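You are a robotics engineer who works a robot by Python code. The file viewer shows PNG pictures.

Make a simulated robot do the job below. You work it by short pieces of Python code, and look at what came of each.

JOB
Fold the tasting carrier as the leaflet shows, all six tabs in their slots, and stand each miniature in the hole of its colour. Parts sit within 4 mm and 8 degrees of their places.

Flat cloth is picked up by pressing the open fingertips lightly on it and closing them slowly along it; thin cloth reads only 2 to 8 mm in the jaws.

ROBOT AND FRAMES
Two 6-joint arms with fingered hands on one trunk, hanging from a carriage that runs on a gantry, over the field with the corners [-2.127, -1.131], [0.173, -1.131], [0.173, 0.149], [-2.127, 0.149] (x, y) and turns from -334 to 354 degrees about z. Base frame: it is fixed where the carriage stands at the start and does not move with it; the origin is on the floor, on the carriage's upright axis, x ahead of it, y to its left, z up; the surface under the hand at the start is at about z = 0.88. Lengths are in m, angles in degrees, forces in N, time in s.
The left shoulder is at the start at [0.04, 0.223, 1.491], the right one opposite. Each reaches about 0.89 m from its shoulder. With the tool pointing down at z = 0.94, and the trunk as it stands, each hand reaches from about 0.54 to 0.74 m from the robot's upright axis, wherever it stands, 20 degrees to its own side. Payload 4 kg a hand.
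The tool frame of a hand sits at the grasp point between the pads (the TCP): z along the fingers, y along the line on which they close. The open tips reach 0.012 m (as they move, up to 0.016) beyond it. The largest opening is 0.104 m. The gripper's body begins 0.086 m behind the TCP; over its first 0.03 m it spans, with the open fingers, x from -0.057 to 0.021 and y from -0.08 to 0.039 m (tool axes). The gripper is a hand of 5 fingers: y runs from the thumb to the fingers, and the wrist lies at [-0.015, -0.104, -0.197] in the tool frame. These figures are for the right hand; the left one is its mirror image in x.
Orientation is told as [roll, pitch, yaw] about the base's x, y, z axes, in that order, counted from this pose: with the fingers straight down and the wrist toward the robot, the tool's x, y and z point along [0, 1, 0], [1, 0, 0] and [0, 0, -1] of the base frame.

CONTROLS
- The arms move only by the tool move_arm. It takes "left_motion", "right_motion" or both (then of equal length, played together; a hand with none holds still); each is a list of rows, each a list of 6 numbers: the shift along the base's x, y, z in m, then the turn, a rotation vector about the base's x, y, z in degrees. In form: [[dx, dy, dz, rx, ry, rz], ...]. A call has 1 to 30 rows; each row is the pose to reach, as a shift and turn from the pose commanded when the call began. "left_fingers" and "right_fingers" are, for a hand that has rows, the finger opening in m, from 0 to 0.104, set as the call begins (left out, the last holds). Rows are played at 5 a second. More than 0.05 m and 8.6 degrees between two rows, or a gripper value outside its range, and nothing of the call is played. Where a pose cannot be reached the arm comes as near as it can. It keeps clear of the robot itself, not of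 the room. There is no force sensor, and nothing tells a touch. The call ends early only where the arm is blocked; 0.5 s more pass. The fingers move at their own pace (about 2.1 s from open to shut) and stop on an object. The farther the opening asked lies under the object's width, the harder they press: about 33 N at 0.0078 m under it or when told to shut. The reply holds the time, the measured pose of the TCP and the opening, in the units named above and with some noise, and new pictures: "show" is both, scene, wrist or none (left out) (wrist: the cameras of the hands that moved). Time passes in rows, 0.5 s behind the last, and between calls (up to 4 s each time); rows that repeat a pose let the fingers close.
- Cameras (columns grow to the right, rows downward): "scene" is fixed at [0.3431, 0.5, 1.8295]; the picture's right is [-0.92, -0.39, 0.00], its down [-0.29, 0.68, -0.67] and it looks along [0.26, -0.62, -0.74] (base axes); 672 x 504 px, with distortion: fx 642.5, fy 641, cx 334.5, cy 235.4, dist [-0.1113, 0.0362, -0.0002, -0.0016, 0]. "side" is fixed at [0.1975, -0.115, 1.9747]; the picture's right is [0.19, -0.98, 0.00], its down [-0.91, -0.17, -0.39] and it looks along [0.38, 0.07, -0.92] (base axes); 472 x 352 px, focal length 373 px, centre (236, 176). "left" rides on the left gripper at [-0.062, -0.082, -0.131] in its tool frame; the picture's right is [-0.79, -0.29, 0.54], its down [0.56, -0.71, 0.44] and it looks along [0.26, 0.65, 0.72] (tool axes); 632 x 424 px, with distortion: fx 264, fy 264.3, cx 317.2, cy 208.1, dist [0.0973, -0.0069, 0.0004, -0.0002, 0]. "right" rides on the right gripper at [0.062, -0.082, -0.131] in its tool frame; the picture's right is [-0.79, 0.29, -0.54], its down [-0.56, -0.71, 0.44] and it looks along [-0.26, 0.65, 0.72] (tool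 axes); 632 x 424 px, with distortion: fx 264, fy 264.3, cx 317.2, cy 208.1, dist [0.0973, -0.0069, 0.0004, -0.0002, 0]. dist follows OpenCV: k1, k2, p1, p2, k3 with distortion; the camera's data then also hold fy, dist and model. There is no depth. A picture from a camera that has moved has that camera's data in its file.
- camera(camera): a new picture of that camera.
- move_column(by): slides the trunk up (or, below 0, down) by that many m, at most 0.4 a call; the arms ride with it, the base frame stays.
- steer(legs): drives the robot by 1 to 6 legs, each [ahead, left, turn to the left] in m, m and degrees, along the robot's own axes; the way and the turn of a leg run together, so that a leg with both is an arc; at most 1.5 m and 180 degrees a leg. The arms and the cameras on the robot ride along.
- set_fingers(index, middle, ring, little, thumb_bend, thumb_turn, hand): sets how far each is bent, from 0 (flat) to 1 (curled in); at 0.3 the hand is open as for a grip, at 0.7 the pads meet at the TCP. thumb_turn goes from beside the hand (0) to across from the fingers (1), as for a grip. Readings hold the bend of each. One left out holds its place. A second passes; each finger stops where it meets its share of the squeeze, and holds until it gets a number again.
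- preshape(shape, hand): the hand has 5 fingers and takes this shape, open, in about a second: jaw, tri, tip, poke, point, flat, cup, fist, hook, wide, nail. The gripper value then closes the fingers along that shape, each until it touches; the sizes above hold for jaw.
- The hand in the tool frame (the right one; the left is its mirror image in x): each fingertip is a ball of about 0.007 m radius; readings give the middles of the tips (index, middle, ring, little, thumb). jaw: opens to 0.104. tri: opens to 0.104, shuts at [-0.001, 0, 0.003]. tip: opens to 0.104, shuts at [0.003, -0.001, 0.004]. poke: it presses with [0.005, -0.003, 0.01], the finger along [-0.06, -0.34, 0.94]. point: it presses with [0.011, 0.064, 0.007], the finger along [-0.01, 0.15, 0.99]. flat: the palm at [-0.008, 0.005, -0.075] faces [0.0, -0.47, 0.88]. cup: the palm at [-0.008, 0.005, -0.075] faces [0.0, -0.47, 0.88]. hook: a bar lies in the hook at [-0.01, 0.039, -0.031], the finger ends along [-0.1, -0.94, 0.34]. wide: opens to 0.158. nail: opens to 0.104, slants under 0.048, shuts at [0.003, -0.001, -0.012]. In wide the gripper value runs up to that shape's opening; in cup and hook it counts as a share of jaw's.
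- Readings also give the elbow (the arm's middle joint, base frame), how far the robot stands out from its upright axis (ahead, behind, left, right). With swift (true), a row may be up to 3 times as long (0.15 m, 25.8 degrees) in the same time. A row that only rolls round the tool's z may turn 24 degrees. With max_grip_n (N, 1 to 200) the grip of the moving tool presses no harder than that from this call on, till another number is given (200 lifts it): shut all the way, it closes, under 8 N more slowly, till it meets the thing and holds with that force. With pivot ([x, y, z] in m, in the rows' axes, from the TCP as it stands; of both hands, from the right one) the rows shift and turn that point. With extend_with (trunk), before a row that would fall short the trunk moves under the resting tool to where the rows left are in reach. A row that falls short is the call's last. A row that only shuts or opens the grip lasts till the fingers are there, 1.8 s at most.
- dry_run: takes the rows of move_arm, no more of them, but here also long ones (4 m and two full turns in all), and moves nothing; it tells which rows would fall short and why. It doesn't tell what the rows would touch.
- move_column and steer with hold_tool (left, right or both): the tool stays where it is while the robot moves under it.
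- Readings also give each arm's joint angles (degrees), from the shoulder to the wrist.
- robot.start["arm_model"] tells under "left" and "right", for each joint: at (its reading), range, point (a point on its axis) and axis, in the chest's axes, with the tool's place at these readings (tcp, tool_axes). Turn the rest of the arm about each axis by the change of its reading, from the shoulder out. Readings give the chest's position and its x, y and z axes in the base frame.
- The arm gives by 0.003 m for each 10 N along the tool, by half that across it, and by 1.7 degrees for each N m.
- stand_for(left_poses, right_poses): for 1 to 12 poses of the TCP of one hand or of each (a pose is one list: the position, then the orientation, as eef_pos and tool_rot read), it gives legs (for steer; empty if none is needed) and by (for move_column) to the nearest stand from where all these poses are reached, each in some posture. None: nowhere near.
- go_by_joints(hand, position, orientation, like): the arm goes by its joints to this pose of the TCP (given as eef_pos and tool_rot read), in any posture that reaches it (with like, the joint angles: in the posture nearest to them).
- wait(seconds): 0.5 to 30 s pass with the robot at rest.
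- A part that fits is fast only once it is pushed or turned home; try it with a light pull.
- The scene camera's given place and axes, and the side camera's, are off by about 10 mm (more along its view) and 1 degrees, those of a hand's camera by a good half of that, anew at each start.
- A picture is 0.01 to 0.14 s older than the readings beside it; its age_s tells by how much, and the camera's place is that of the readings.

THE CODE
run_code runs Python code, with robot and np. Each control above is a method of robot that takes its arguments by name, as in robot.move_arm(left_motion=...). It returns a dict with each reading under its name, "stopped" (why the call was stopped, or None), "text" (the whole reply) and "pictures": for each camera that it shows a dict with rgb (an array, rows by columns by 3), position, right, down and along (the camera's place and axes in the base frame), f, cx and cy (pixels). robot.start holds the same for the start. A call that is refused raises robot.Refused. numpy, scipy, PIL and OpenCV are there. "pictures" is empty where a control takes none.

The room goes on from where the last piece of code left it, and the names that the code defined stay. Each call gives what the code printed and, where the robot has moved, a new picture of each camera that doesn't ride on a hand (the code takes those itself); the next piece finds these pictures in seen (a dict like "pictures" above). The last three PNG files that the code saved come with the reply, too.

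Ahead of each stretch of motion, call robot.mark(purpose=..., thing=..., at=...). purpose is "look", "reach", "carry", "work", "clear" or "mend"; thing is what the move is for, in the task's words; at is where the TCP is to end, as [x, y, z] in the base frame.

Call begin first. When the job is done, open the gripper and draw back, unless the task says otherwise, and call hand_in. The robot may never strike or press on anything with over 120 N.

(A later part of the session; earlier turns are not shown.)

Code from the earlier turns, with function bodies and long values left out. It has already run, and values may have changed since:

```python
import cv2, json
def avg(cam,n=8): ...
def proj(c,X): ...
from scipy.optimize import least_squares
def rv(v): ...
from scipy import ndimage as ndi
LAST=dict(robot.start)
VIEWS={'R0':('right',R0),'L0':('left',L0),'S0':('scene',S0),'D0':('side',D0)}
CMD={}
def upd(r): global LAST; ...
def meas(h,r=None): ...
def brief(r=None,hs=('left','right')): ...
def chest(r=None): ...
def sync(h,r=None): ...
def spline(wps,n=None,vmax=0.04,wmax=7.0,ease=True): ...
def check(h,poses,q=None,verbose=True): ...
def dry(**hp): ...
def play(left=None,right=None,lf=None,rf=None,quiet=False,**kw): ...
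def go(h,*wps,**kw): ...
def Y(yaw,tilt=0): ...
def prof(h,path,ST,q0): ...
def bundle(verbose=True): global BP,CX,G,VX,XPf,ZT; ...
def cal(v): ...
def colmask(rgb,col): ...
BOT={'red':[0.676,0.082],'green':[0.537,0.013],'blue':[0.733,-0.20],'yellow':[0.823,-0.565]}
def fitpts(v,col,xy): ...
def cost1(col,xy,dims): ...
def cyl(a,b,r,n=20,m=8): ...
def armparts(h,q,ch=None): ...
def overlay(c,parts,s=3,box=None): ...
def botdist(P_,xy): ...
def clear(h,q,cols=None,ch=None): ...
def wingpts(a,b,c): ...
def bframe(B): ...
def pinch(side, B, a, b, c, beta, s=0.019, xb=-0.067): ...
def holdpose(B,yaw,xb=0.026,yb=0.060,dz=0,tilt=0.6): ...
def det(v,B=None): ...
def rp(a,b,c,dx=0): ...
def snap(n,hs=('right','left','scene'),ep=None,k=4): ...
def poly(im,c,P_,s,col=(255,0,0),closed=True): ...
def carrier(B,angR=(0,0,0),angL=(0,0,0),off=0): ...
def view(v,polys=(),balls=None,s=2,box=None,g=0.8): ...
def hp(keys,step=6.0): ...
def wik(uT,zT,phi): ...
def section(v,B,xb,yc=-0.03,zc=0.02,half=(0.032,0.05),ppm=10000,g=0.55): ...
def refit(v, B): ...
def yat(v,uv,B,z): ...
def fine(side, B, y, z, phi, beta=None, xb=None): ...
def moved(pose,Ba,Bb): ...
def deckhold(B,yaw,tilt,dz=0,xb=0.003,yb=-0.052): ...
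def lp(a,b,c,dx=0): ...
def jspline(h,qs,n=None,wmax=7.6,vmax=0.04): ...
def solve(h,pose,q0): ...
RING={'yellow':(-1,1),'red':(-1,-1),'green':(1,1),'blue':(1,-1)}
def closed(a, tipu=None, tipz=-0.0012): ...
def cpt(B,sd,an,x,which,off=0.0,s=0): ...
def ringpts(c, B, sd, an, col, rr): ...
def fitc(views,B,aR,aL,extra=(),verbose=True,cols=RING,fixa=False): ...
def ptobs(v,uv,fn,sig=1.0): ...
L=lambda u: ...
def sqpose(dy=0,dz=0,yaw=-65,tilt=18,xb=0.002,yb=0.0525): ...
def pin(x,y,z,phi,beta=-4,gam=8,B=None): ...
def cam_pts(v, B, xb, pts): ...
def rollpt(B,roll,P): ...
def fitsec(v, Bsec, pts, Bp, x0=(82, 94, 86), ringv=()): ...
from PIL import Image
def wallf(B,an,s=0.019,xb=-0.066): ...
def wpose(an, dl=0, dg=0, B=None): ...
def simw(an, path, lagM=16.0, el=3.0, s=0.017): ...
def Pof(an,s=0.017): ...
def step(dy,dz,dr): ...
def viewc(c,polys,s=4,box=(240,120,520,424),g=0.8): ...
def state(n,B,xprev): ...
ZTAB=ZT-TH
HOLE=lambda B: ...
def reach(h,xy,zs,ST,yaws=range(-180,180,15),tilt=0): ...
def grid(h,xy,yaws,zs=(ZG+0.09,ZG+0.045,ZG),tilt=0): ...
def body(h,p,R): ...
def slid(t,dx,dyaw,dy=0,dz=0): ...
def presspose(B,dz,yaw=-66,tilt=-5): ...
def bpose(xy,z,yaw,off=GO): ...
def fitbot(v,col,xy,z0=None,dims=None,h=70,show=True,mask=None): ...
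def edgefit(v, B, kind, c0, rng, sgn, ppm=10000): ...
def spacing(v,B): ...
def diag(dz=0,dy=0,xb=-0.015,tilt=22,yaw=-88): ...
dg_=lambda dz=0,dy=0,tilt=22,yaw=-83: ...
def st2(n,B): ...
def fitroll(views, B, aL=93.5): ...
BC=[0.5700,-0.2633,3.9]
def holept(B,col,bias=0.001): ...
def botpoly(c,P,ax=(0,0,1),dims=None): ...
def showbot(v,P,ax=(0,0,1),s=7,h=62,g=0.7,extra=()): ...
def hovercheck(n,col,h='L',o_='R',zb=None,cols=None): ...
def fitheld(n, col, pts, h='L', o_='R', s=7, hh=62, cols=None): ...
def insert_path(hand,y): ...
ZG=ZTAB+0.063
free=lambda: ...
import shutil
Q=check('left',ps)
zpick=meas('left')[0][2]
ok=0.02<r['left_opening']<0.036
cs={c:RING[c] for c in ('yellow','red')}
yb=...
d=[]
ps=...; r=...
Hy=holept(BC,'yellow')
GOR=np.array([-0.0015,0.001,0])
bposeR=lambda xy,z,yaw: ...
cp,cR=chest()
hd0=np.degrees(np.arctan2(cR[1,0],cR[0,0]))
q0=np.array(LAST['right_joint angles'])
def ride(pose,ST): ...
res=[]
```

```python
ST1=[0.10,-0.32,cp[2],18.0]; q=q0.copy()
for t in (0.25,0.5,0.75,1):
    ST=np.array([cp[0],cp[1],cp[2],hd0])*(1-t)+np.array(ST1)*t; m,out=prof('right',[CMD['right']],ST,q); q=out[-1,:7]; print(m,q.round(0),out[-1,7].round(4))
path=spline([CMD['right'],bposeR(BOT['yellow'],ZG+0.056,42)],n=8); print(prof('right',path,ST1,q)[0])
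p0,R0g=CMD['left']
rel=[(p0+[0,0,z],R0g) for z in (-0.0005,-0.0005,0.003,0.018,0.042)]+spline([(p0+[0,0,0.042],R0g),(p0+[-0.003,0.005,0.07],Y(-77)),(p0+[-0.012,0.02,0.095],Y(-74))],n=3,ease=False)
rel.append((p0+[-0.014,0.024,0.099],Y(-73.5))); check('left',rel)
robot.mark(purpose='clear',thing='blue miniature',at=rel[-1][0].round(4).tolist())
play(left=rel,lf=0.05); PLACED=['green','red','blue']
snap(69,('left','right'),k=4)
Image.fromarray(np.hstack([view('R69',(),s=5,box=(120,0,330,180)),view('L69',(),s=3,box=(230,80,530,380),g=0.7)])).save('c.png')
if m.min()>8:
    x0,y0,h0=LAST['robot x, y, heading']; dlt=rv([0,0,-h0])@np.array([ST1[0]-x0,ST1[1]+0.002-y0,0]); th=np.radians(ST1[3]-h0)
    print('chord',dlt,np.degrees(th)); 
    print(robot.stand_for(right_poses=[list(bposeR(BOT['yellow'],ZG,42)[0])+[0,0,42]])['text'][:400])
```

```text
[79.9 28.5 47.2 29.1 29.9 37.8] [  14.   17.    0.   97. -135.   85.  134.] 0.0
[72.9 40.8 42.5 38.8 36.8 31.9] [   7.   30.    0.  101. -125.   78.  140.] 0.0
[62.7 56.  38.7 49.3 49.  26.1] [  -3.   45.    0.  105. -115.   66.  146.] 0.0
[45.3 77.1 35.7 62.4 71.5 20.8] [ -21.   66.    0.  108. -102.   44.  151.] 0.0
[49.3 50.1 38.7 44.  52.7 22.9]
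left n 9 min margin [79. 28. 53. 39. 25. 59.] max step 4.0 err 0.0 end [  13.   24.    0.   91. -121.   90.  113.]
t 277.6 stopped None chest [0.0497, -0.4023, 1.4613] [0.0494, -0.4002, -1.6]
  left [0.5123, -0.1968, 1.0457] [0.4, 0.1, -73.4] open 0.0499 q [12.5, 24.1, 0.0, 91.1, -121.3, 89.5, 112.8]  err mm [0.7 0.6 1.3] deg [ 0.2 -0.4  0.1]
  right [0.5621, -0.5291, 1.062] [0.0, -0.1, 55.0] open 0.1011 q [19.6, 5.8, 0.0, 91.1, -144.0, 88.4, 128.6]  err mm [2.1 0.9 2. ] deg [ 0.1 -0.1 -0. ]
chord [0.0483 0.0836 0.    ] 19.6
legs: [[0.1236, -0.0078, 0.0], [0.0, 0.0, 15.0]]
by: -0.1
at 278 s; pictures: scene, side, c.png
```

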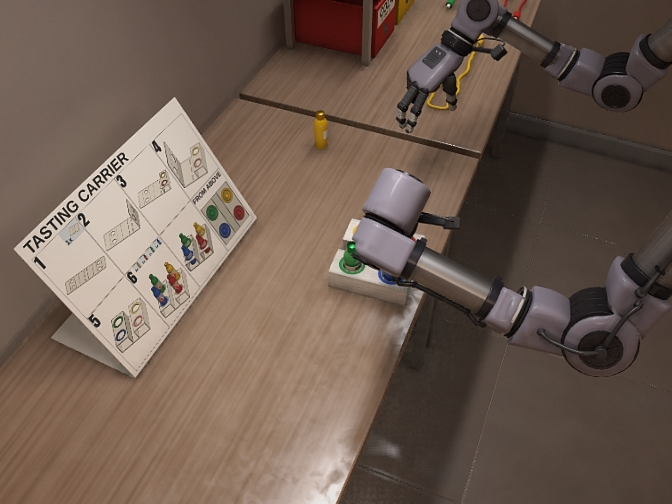

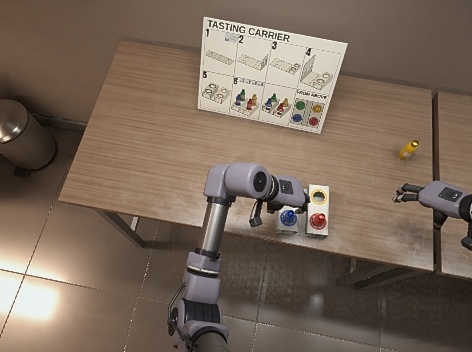

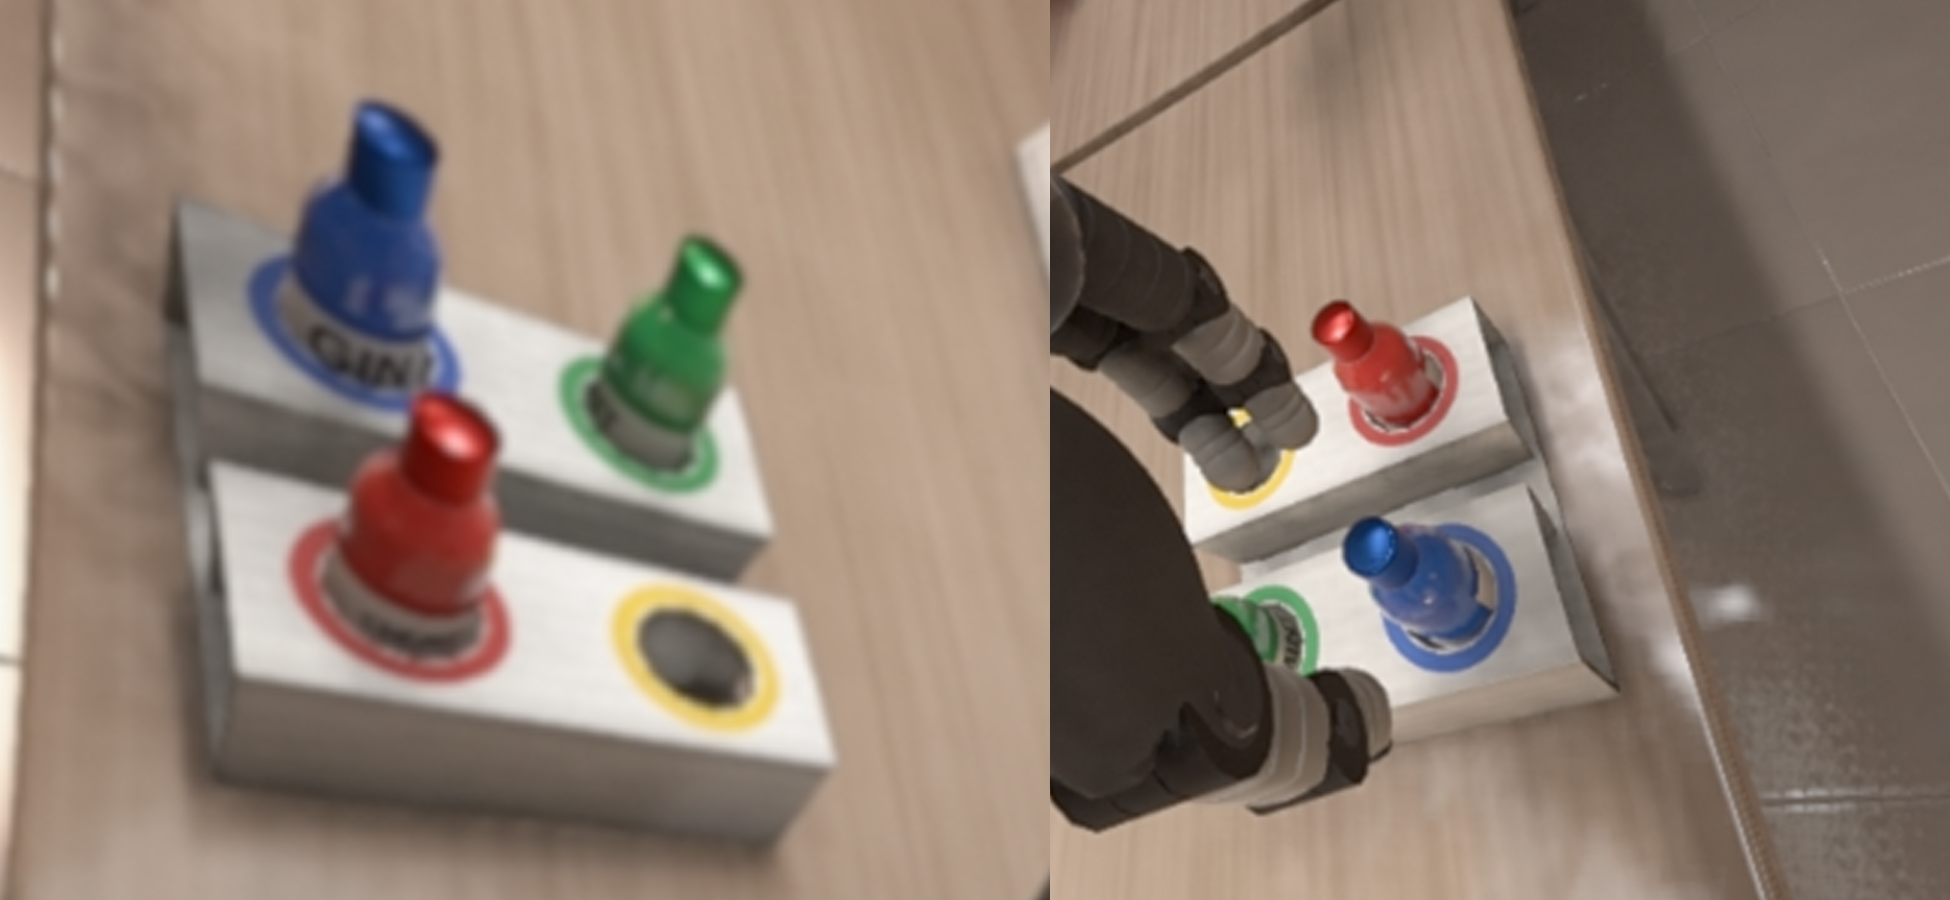

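```python
robot.mark(purpose='reach',thing='yellow miniature',at=bposeR(BOT['yellow'],ZG,42)[0].round(4).tolist())
r=upd(robot.steer(legs=[[0.062,0.0745,19.6]],hold_tool='right')); print(r['text'][:300]); brief(r)
sync('left'); sync('right')
TP=go('right',bposeR(BOT['yellow'],ZG+0.056,42)); Q=check('right',TP+[bposeR(BOT['yellow'],ZG+0.03,42),bposeR(BOT['yellow'],ZG,42)]); rr=dry(right=TP+[bposeR(BOT['yellow'],ZG+0.03,42),bposeR(BOT['yellow'],ZG,42)])
if 'every row is in reach' in rr['text'] and not r['stopped']:
    r=play(right=TP,rf=0.056); print(r['right_shape'],r['right_fingertips'])
    snap(70,('left','scene','right'),k=5); VIEWS['D70']=('side',avg('side',6))
    g1,im1=fitbot('R70','yellow',BOT['yellow']); print(g1,BOT['yellow'], 'in tool',CMD['right'][1].T@(np.r_[g1,0]-np.r_[meas('right')[0][:2],0])*1000)
    Image.fromarray(im1).save('b.png'); Image.fromarray(view('L70',s=2)).save('a.png')
```

```text
time: 280.9
left_eef_pos: [0.473, 0.0225, 1.0421]
left_tool_rot: [0.4, 0.1, -54.3]
left_opening: 0.0499
left_shape: tri
left_bend: [0.51, 0.51, 0.95, 0.96, 0.51, 1.0]
left_fingertips: [[-0.0074, 0.032, 0.004], [0.0093, 0.0316, 0.0043], [0.0261, -0.0065, -0.0563], [0.0427, -0.0099, -0.062], [0.0002, 
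t 280.9 stopped None chest [0.1023, -0.3216, 1.461] [0.1015, -0.3189, 17.1]
  left [0.473, 0.0225, 1.0421] [0.4, 0.1, -54.3] open 0.0499 q [12.5, 24.1, 0.0, 91.0, -121.3, 89.5, 112.8]  err mm [-38.6 219.9  -2.3] deg [ 0.3 -0.3 19.2]
  right [0.5613, -0.5338, 1.0619] [-0.2, 0.2, 54.4] open 0.1011 q [-19.3, 65.0, 0.0, 108.4, -102.7, 45.2, 151.6]  err mm [ 1.3 -3.8  1.9] deg [-0.3 -0.  -0.6]
right n 11 min margin [50. 47. 23. 43. 52. 22.] max step 10.6 err 0.0 end [  38.   29.    0.   25. -117.   51.  107.]
dry: every row is in reach
right fingertips at the last pose, as now bent (base frame): [[0.852, -0.517, 0.94], [0.867, -0.531, 0.939], [0.829, -0.588, 0.998], [0.837, -0.602, 1.005], [0.772, -0.604, 0.942]]
t 283.3 stopped None chest [0.1024, -0.3214, 1.461] [0.1015, -0.3188, 17.1]
  left [0.4733, 0.0227, 1.0423] [0.4, 0.2, -54.3] open 0.0499 q [12.5, 24.0, 0.0, 91.0, -121.3, 89.6, 112.8]  err mm [0.3 0.2 0.2] deg [ 0.1  0.1 -0. ]
  right [0.8138, -0.5611, 1.0011] [0.1, -0.1, 41.9] open 0.0564 q [33.4, 32.9, 0.0, 42.2, -120.8, 59.3, 120.1]  err mm [-2.2  1.1  2. ] deg [ 0.1 -0.  -0.1]
tri [[0.0087, 0.0351, 0.0046], [-0.0104, 0.0353, 0.0046], [-0.0257, -0.0062, -0.0554], [-0.0421, -0.0103, -0.061], [-0.0004, -0.0357, 0.0023]]
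[ 0.8189 -0.5636] [ 0.8177 -0.5627] in tool [-5.2449  2.1082  0.    ]
at 283 s; pictures: scene, side, b.png, a.png
```

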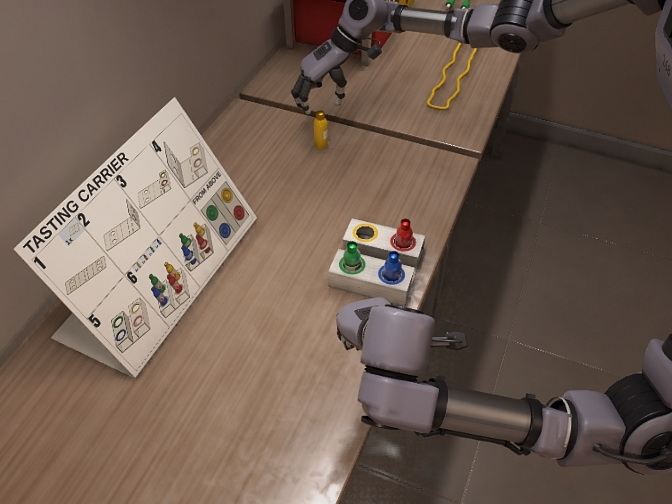

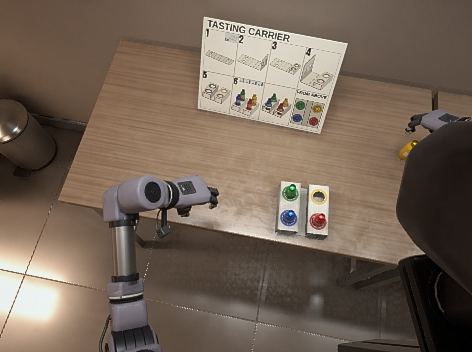

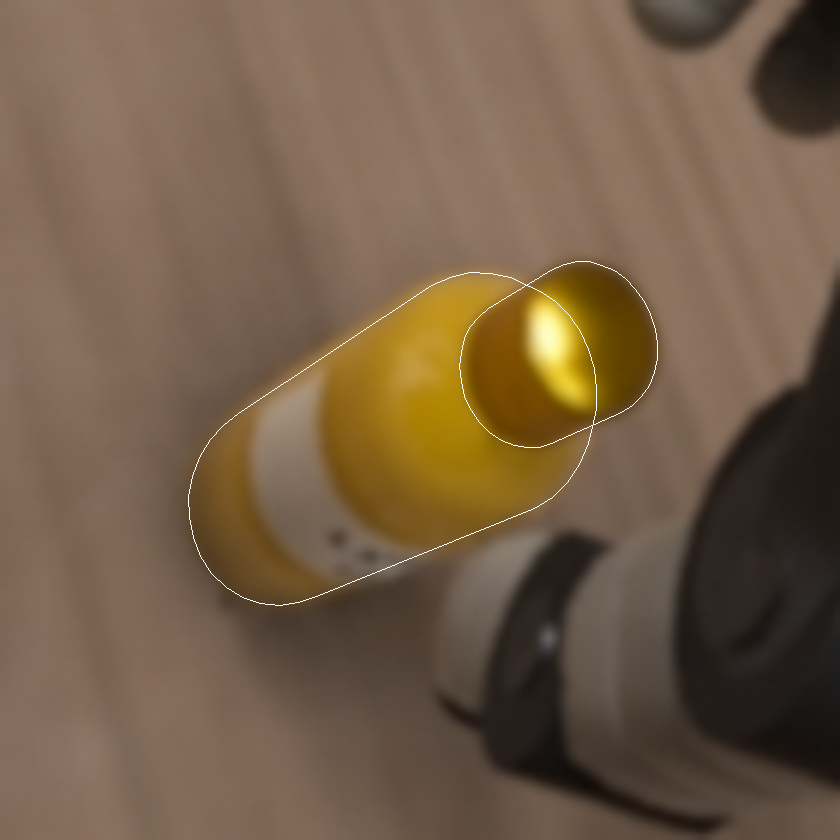

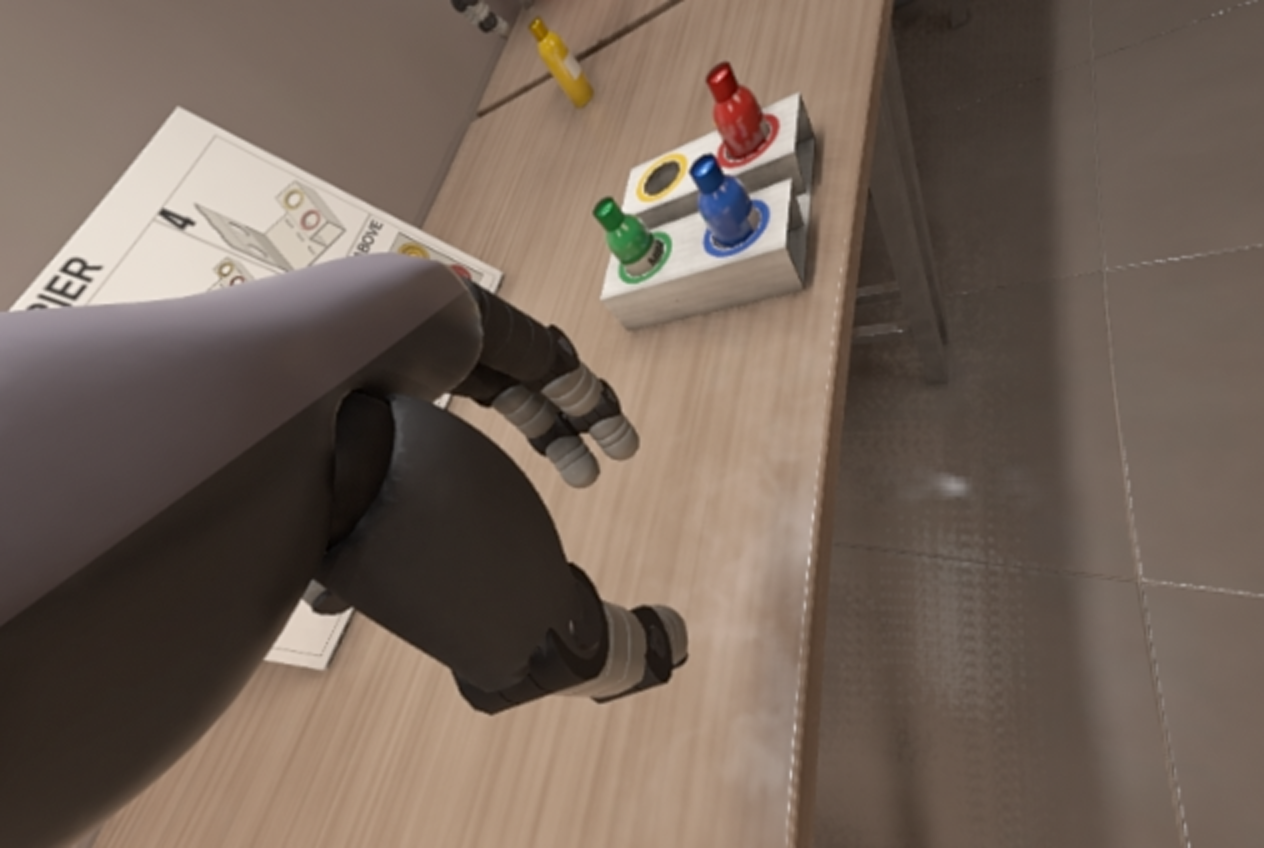

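```python
Rm=CMD['right'][1]; tc=np.array(VIEWS['R70'][1]['position'])-Rm@np.array([0.062,-0.082,-0.131]); eR=0.75*tc+0.25*meas('right')[0]-CMD['right'][0]; print('offset',(eR*1000).round(1))
BOT['yellow']=g1.copy(); dR=-(np.r_[(tc-CMD['right'][0])[:2],eR[2]])
bR=lambda xy,z,yaw,d=None:(bposeR(xy,z,yaw)[0]+(dR if d is None else d),Y(yaw))
ps=spline([CMD['right'],bR(BOT['yellow'],ZG+0.04,42),bR(BOT['yellow'],ZG,42)],n=6); check('right',ps)
play(right=ps,quiet=True); print('bottle in tool',(Rm.T@(np.r_[g1,ZG]-meas('right')[0])*1000).round(1))
r=play(right=[CMD['right']],rf=0.015,max_grip_n=18); print(r['right_bend'],r['right_fingertips'])
zpick=meas('right')[0][2]; ok=0.02<r['right_opening']<0.036
if ok:
    Hy=holept(BC,'yellow'); zh=Hy[2]+0.063+0.011; d2=dR*0.7
    CP=spline([CMD['right'],bR(BOT['yellow']+[-0.002,0.002],ZG+0.03,43),bR([0.73,-0.45],1.012,60),bR(Hy+[0.018,-0.03,0],1.012,82,d2),bR(Hy,zh,86,d2)],n=14)
    Q=check('right',CP+[bR(Hy,ZT+0.063,86)]); print(clear('right',Q[-1],['green','red','blue']))
    robot.mark(purpose='carry',thing='yellow miniature',at=bposeR(Hy,ZT+0.063,86)[0].round(4).tolist())
    r=play(right=CP); print(r['right_fingertips'])
    snap(71,('left','right','scene'),k=5); VIEWS['D71']=('side',avg('side',4))
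    Image.fromarray(np.hstack([view('R71',(),s=3,box=(100,80,400,380),g=0.7),view('S71',(),s=6,box=(300,170,450,320))])).save('c.png')
```

```text
offset [-2.2  0.1  0.7]
right n 6 min margin [100.  47.  20.  43.  57.  53.] max step 4.3 err 0.0 end [  39.   29.    0.   22. -117.   51.  105.]
bottle in tool [ 0.9 -1.9 -0.5]
t 286.6 stopped None chest [0.1024, -0.3214, 1.461] [0.1015, -0.3188, 17.1]
  left [0.4732, 0.0227, 1.0423] [0.4, 0.2, -54.3] open 0.0499 q [12.5, 24.0, 0.0, 91.0, -121.3, 89.6, 112.8]  err mm [0.2 0.2 0.2] deg [ 0.1  0.1 -0. ]
  right [0.8205, -0.5632, 0.9423] [0.1, -0.1, 41.9] open 0.0249 q [40.3, 29.0, 0.0, 20.3, -116.4, 50.3, 103.8]  err mm [ 1.1 -0.4 -0. ] deg [ 0.1 -0.  -0.1]
[0.61, 0.62, 0.98, 0.99, 0.59, 1.0] [[0.0075, 0.0187, 0.0034], [-0.0099, 0.0182, 0.0032], [-0.0262, -0.0076, -0.0597], [-0.042, -0.0099, -0.0649], [-0.0007, -0.0198, 0.0019]]
right n 15 min margin [81. 20. 25. 28. 30. 49.] max step 9.3 err 0.0 end [  15.    8.    0.   74. -136.   78.  105.]
[(112, 'cam', 'red'), (113, 'j7', 'red'), (159, 'j7', 'green')]
t 290.6 stopped None chest [0.1024, -0.3214, 1.461] [0.1015, -0.3188, 17.1]
  left [0.4731, 0.0228, 1.0422] [0.4, 0.2, -54.3] open 0.0499 q [12.5, 24.0, 0.0, 91.0, -121.3, 89.6, 112.8]  err mm [0.1 0.3 0.1] deg [ 0.1  0.1 -0. ]
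  right [0.6112, -0.3063, 0.9963] [0.0, -0.4, 85.8] open 0.0244 q [15.6, 9.6, 0.0, 82.6, -135.7, 84.7, 111.2]  err mm [ 0.4 -1.1  0.2] deg [ 0.4 -0.  -0.2]
[[0.0075, 0.0187, 0.0034], [-0.0099, 0.0182, 0.0032], [-0.0273, -0.0038, -0.0662], [-0.0431, -0.0065, -0.0709], [-0.0007, -0.0198, 0.0019]]
at 291 s; pictures: scene, side, c.png
```

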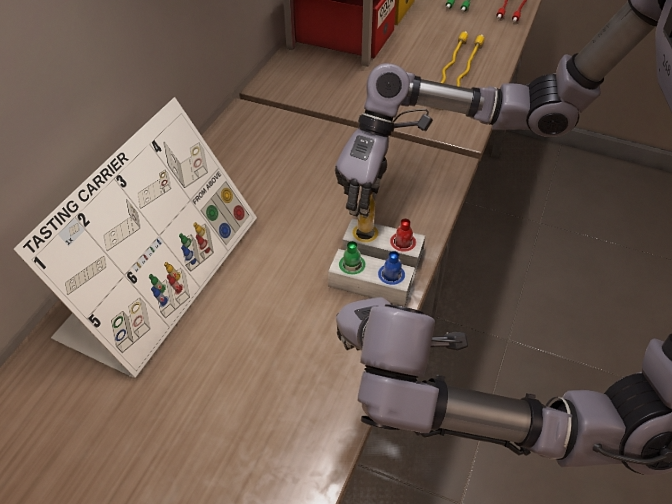

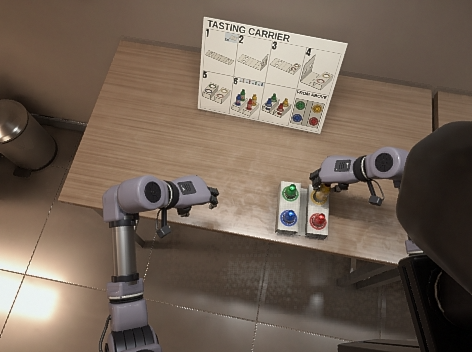

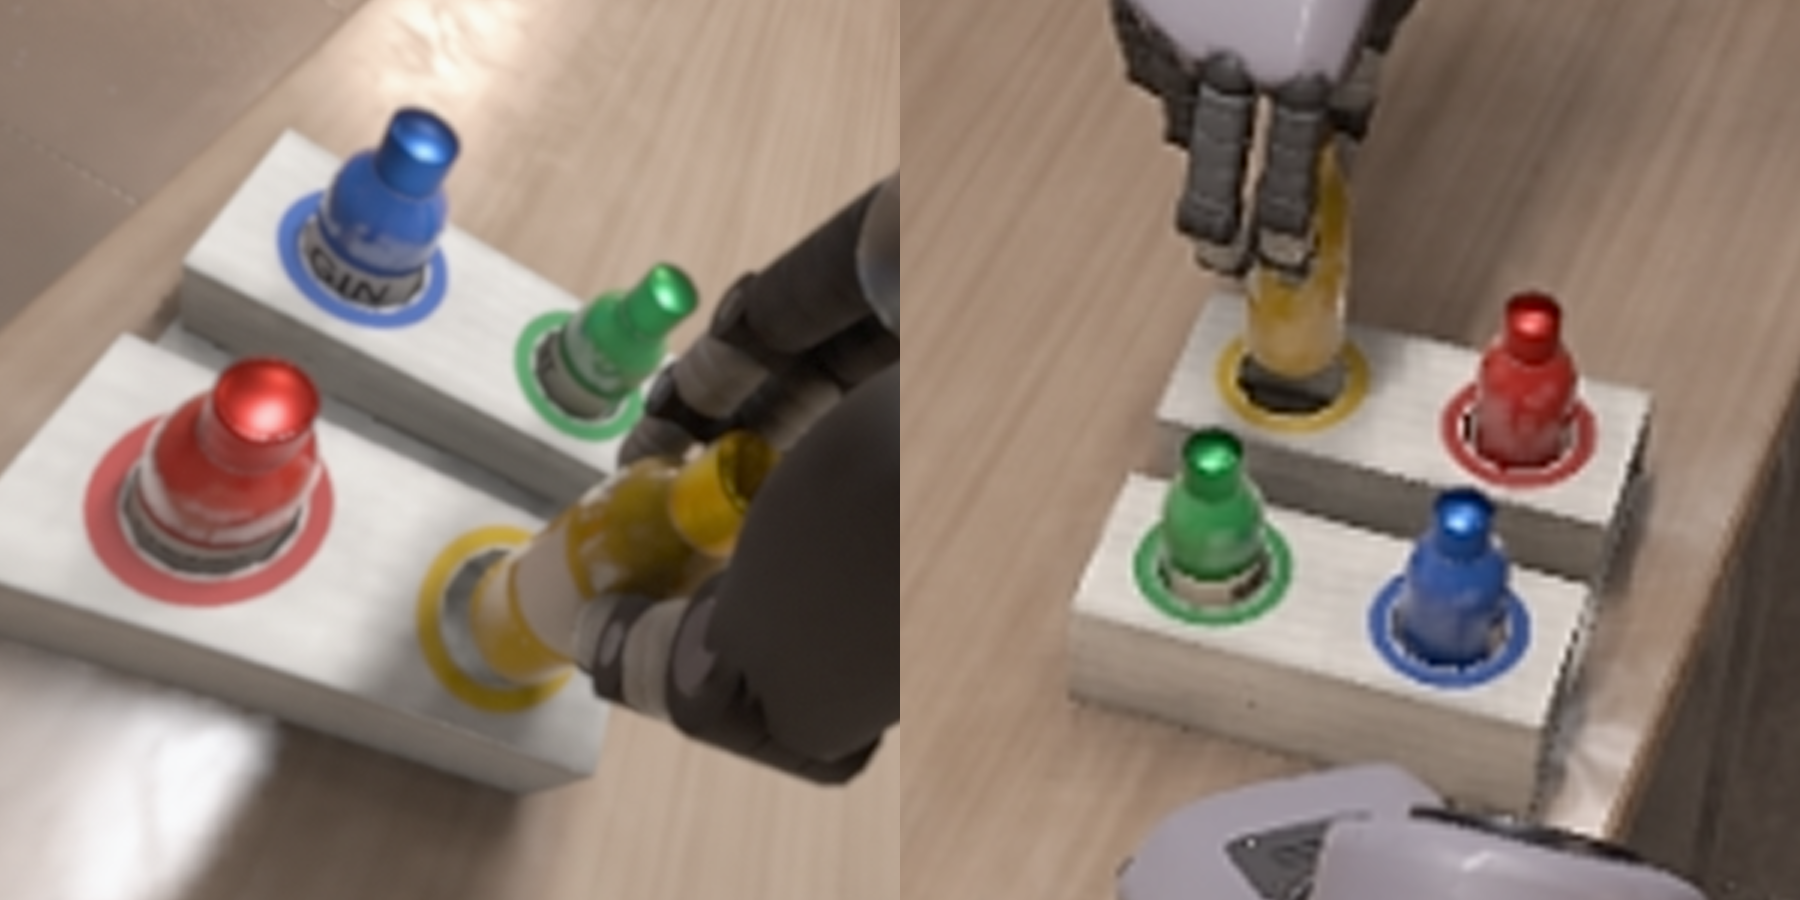

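```python
def fitfront(v,cols=None,span=95,B=None,verbose=True,r0=0.0245):
    B=BC if B is None else B; c=cal(v); rgb=c['rgb'].astype(float); sat=(rgb.max(2)-rgb.min(2))/(rgb.max(2)+5); x=np.array(B,float)
    for it in range(2):
        obs=[]
        for col in cols or RING:
            H0=holept(x,col,0); a0=np.arctan2(*(c['position']-H0)[1::-1]); pts=[]
            for a in a0+np.radians(np.linspace(-span,span,31)):
                rr=np.linspace(0.0205,0.0285,41); X=H0+rr[:,None]*[np.cos(a),np.sin(a),0]; uv=proj(c,X)
                if uv.min()<2 or uv[:,0].max()>rgb.shape[1]-3 or uv[:,1].max()>rgb.shape[0]-3: continue
                s=ndi.map_coordinates(sat,uv[:,::-1].T,order=1); hi,lo=s[:12].max(),s[-6:].min()
                if hi-lo<0.2 or lo>0.2: continue
                k0=s[:12].argmax(); k=k0+np.argmax(s[k0:]<(hi+lo)/2); t=(s[k-1]-(hi+lo)/2)/(s[k-1]-s[k]); pts.append(X[k-1]+t*(X[k]-X[k-1]))
            if len(pts)>8: obs.append((col,np.array(pts)))
        f=lambda y:np.concatenate([(np.linalg.norm((P_-holept(y[:3],col,0))[:,:2],axis=1)-y[3])/0.0005 for col,P_ in obs]+[[(y[2]-B[2])/0.1,(y[3]-r0)/0.00005]])
        s=least_squares(f,np.r_[x,r0],x_scale=[.001,.001,1,.001],loss='soft_l1'); x=s.x[:3]
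    cen={}
    for col,P_ in obs:
        cen[col]=least_squares(lambda y:(np.linalg.norm(P_[:,:2]-y/1000,axis=1)-s.x[3])/0.0005,holept(x,col,0)[:2]*1000,loss='soft_l1').x/1000
    if verbose: print(v,s.x,{k:((cen[k]-holept(x,k,0)[:2])*1000).round(1).tolist() for k in cen})
    return x,cen
FV={}
ims=[]
for v in ('R71','S71'):
    x,cen=fitfront(v); T=holept(x,'yellow')
    if 'yellow' in cen: T[:2]+=0.6*(cen['yellow']-holept(x,'yellow',0)[:2])
    T[2]=meas('right')[0][2]-(zpick-ZTAB); FV[v]=T; ims.append(showbot(v,T,s=7 if v[0]=='R' else 14,h=62 if v[0]=='R' else 31))
x,cen=fitfront('L71'); T=holept(x,'yellow'); T[2]=FV['R71'][2]; FV['L71']=T
Image.fromarray(np.hstack(ims)).save('a.png'); Image.fromarray(showbot('L71',T,s=14,h=40)).save('b.png'); print(FV)
```

```text
R71 [ 0.5689 -0.263   3.8901  0.0245] {'yellow': [-0.2, -0.0], 'red': [0.1, -0.0], 'green': [-0.0, 0.1], 'blue': [0.1, -0.0]}
S71 [ 0.5696 -0.2624  3.8732  0.0245] {'yellow': [-0.3, 0.7], 'red': [-0.0, 0.2], 'green': [0.1, -0.4], 'blue': [0.1, -0.3]}
L71 [ 0.5708 -0.2621  3.8828  0.0244] {'yellow': [-0.5, 0.7], 'red': [-0.0, 0.1], 'green': [0.1, -0.2], 'blue': [0.2, -0.4]}
{'R71': array([ 0.6096, -0.3043,  0.9341]), 'S71': array([ 0.6102, -0.3032,  0.9341]), 'L71': array([ 0.6117, -0.3033,  0.9341])}
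at 291 s; pictures: a.png, b.png
```

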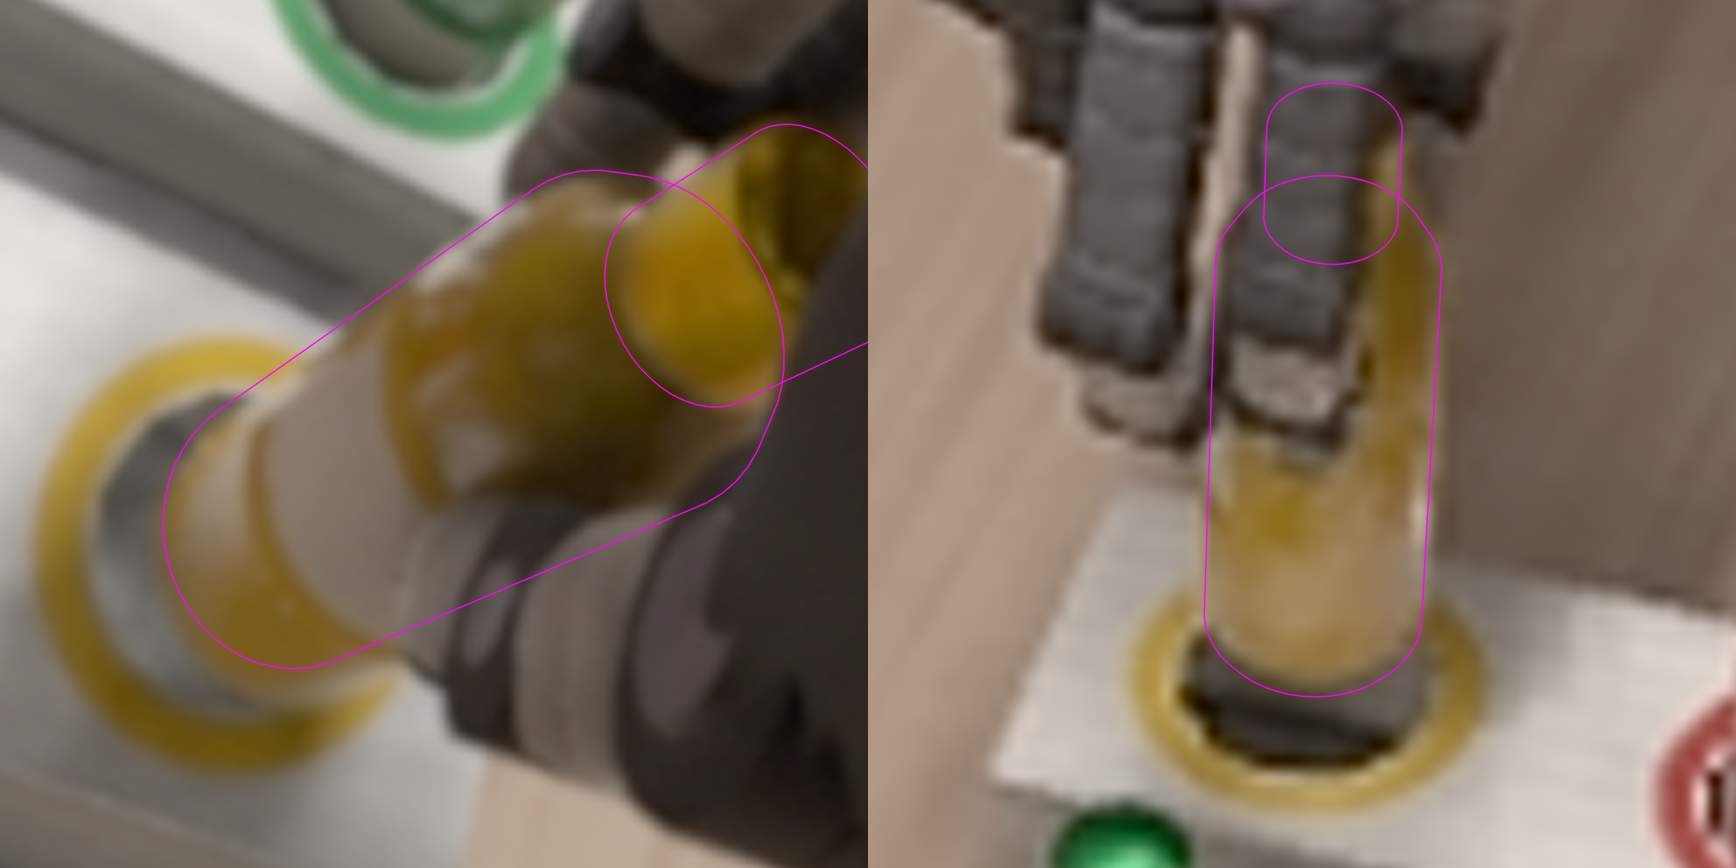

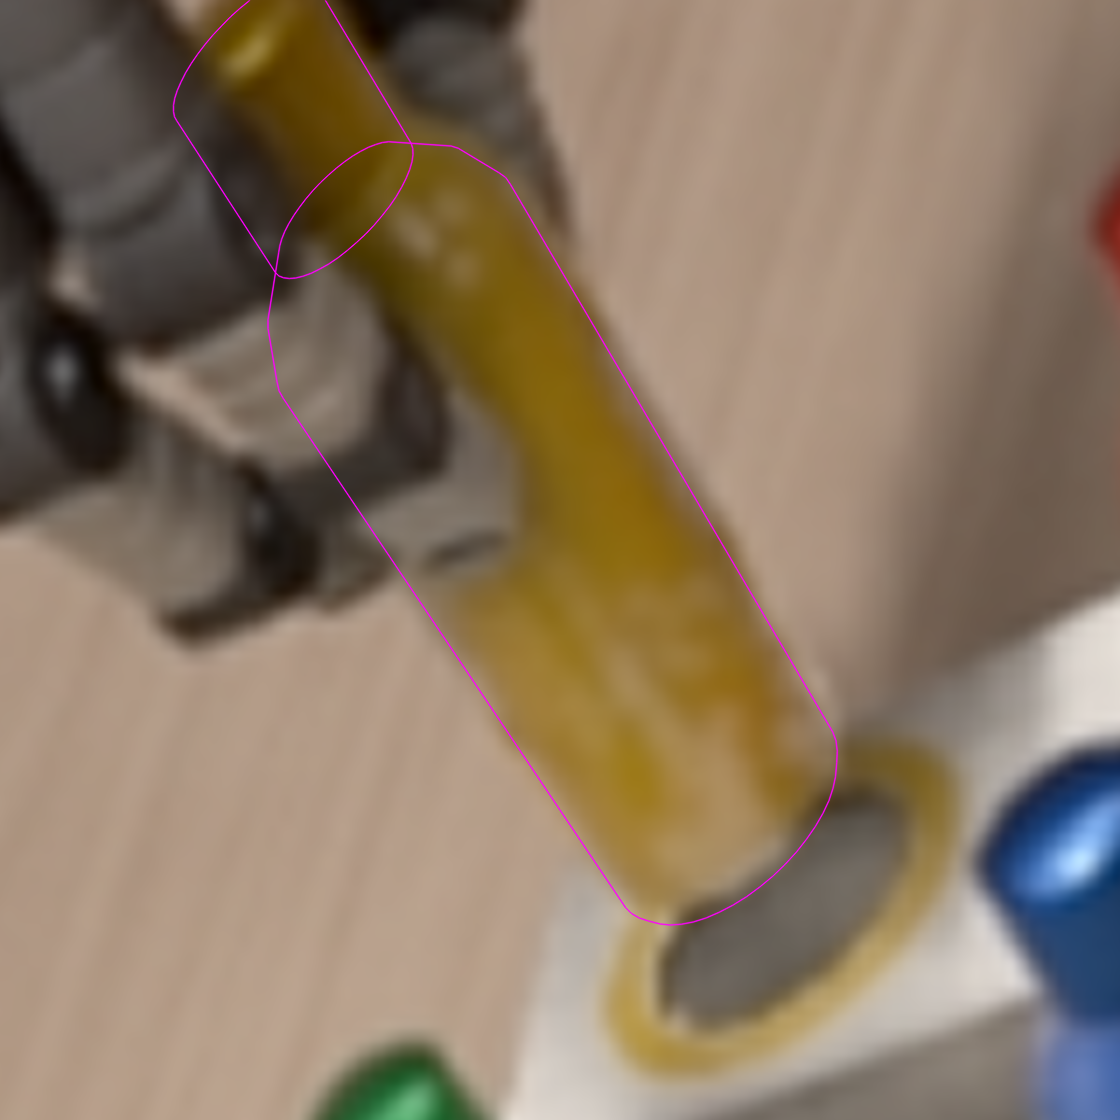

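```python
PT={'R71':(7,62,0,[(530,200),(470,243),(400,300),(330,350),(250,405),(200,445),(168,510),(168,580),(205,660),(255,700),(310,700),(370,675)],[(750,140),(700,175)]),
    'S71':(14,31,868,[(1207,470),(1205,600),(1240,660),(1310,683),(1380,665),(1427,600),(1436,450),(1443,300)],[]),
    'L71':(14,40,0,[(440,620),(520,750),(620,890),(680,905),(750,880),(805,815),(830,700),(740,545),(610,330)],[(345,15),(400,105)])}
data=[]
for v,(s_,hh,x0,b_,c_) in PT.items():
    c=cal(v); T=FV[v]; u=proj(c,T+np.array([0,0,0.035]))[0].astype(int); u=np.clip(u,hh,[c['rgb'].shape[1]-hh,c['rgb'].shape[0]-hh])
    data.append((c,T,[(np.array(pp,float).reshape(-1,2)-[x0,0])/s_-0.5+u-hh for pp in (b_,c_)]))
def f(y):
    r=[]
    for c,T,pp in data:
        for P_,Q_ in zip(botpoly(c,T+y[:3]/1000,(np.radians(y[3]),np.radians(y[4]),1)),pp): r+=[cv2.pointPolygonTest(P_.astype(np.float32),(float(q[0]),float(q[1])),True)/0.6 for q in Q_]
    return np.r_[r,y[2]/1.0,y[3:]/4]
yy=least_squares(f,np.zeros(5),jac=lambda y:np.array([(f(y+0.1*e)-f(y-0.1*e))/0.2 for e in np.eye(5)]).T).x; print(yy)
if np.abs(yy[:2]).max()<4 and np.abs(yy[3:]).max()<4:
    yy[2]=0.4; ps=insert_path('right',yy); check('right',ps)
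    r=play(right=ps); print(r['right_fingertips'],'grip height now',meas('right')[0][2]-ZT,'at pick',zpick-ZTAB)
    snap(72,('left','right','scene'),k=5); ims=[]
    for v in ('R72','L72'):
        x,cen=fitfront(v); T=holept(x,'yellow'); T[2]=ZT; ims.append(showbot(v,T,s=7 if v[0]=='R' else 14,h=62 if v[0]=='R' else 31))
    Image.fromarray(np.hstack(ims)).save('a.png')
```

```text
[ 0.8966 -3.0554  0.2327 -0.8066  1.2568]
right n 9 min margin [81. 20. 62. 29. 30. 61.] max step 1.9 err 0.0 end [  15.    8.    0.   73. -135.   78.  104.]
t 292.6 stopped None chest [0.1025, -0.3214, 1.4611] [0.1015, -0.3188, 17.1]
  left [0.4734, 0.0227, 1.0424] [0.4, 0.2, -54.3] open 0.0499 q [12.5, 24.0, 0.0, 91.0, -121.3, 89.6, 112.8]  err mm [0.4 0.2 0.3] deg [ 0.1  0.1 -0. ]
  right [0.6121, -0.3041, 0.9448] [1.0, -1.5, 85.8] open 0.0235 q [15.2, 8.7, 0.0, 72.8, -134.3, 77.6, 104.4]  err mm [ 1.3 -0.6  1.3] deg [ 0.3  0.1 -0.2]
[[0.0075, 0.0187, 0.0034], [-0.0099, 0.0182, 0.0032], [-0.0273, -0.0038, -0.0662], [-0.0431, -0.0065, -0.0709], [-0.0001, -0.0198, 0.0031]] grip height now 0.062213485808591984 at pick 0.062213485808591984
R72 [ 0.5698 -0.2636  3.8462  0.0245] {'yellow': [-0.2, 0.1], 'red': [0.2, 0.1], 'green': [0.0, -0.1], 'blue': [0.0, -0.1]}
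L72 [ 0.5712 -0.2624  3.8981  0.0243] {'yellow': [-0.1, 0.4], 'red': [-0.1, 0.2], 'green': [0.1, -0.1], 'blue': [0.1, -0.3]}
at 293 s; pictures: scene, side, a.png
```

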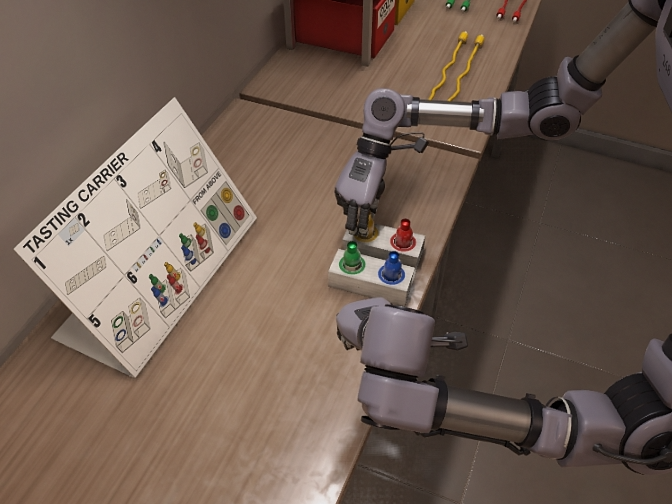

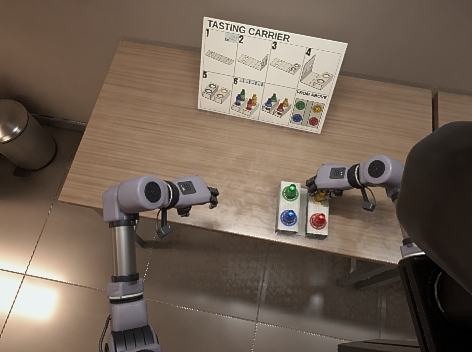

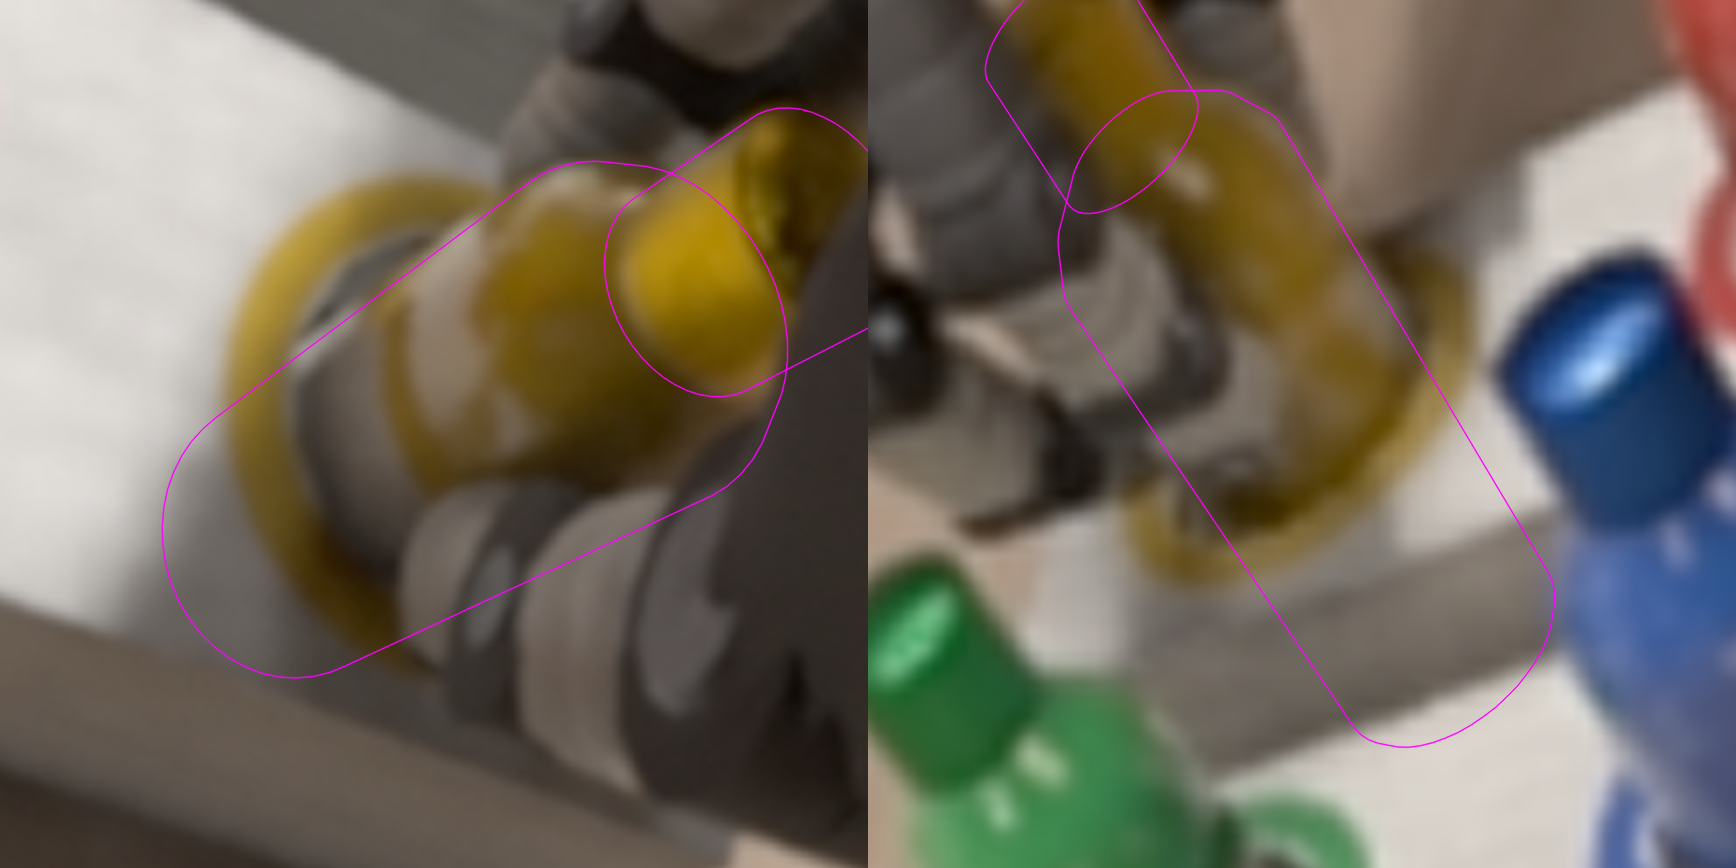

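```python
p0,R0g=CMD['right']
rel=[(p0+[0,0,z],R0g) for z in (-0.0003,-0.0003,0.003,0.018,0.042)]
rel+=spline([rel[-1],(p0+[-0.004,-0.012,0.075],Y(84)),(np.array([0.545,-0.45,1.08]),Y(68))],n=8)[1:]
check('right',rel); print([np.round(p[0]-p0,3).tolist() for p in rel[4:8]])
robot.mark(purpose='clear',thing='yellow miniature',at=rel[-1][0].round(4).tolist())
play(right=rel,rf=0.052); PLACED=list(RING)
snap(73,('left','right','scene'),k=6); VIEWS['D73']=('side',avg('side',6))
ims=[]
for v in ('S73','D73','L73','R73'):
    x,cen=fitfront(v); c=cal(v); u=proj(c,[x[0],x[1],0.93])[0].astype(int); hh={'S':65,'D':42,'L':75,'R':85}[v[0]]; s_=int(800/(2*hh))+1
    u=np.clip(u,hh,[c['rgb'].shape[1]-hh,c['rgb'].shape[0]-hh]); box=(u[0]-hh,u[1]-hh,u[0]+hh,u[1]+hh); im=view(v,(),s=s_,box=box).copy()
    for col in RING:
        T=holept(x,col); T[2]=ZT
        for p in botpoly(c,T): cv2.polylines(im,[((p+.5-np.array(box[:2]))*s_*4).astype(np.int32)],True,(255,0,255),1,cv2.LINE_AA,2)
    ims.append(cv2.resize(im,(800,800)))
Image.fromarray(np.hstack(ims[:2])).save('a.png'); Image.fromarray(np.hstack(ims[2:])).save('b.png')
Image.fromarray(view('R73',s=2)).save('c.png')
```

```text
right n 12 min margin [61. 20. 31. 29. 27. 28.] max step 8.4 err 0.0 end [  -5.   44.    0.  113. -113.   71.  144.]
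[[0.0, 0.0, 0.042], [-0.004, -0.013, 0.077], [-0.013, -0.034, 0.099], [-0.024, -0.059, 0.115]]
t 296.7 stopped None chest [0.1024, -0.3213, 1.461] [0.1015, -0.3188, 17.1]
  left [0.4733, 0.0229, 1.0423] [0.4, 0.2, -54.3] open 0.0499 q [12.5, 24.1, 0.0, 91.0, -121.3, 89.5, 112.8]  err mm [0.3 0.4 0.2] deg [ 0.1  0.1 -0. ]
  right [0.5455, -0.4517, 1.0791] [0.2, 0.1, 68.3] open 0.0518 q [-4.6, 44.5, 0.0, 112.2, -112.9, 71.1, 143.3]  err mm [ 0.5 -1.7 -0.9] deg [-0.   0.2  0.3]
S73 [ 0.5696 -0.2624  3.8818  0.0245] {'yellow': [-0.3, 0.7], 'red': [-0.0, 0.2], 'green': [0.1, -0.4], 'blue': [0.1, -0.3]}
D73 [ 0.5691 -0.2629  3.8444  0.0245] {'yellow': [-0.5, 0.2], 'red': [0.2, -0.1], 'blue': [0.3, -0.1]}
L73 [ 0.5708 -0.2615  3.8316  0.0244] {'yellow': [-0.4, 0.4], 'red': [0.0, 0.2], 'green': [0.2, -0.2], 'blue': [0.1, -0.4]}
R73 [ 0.5698 -0.2621  3.7867  0.0244] {'yellow': [-0.4, -0.2], 'red': [0.3, 0.1], 'green': [-0.1, 0.1], 'blue': [0.1, -0.1]}
at 297 s; pictures: scene, side, a.png, b.png, c.png
```

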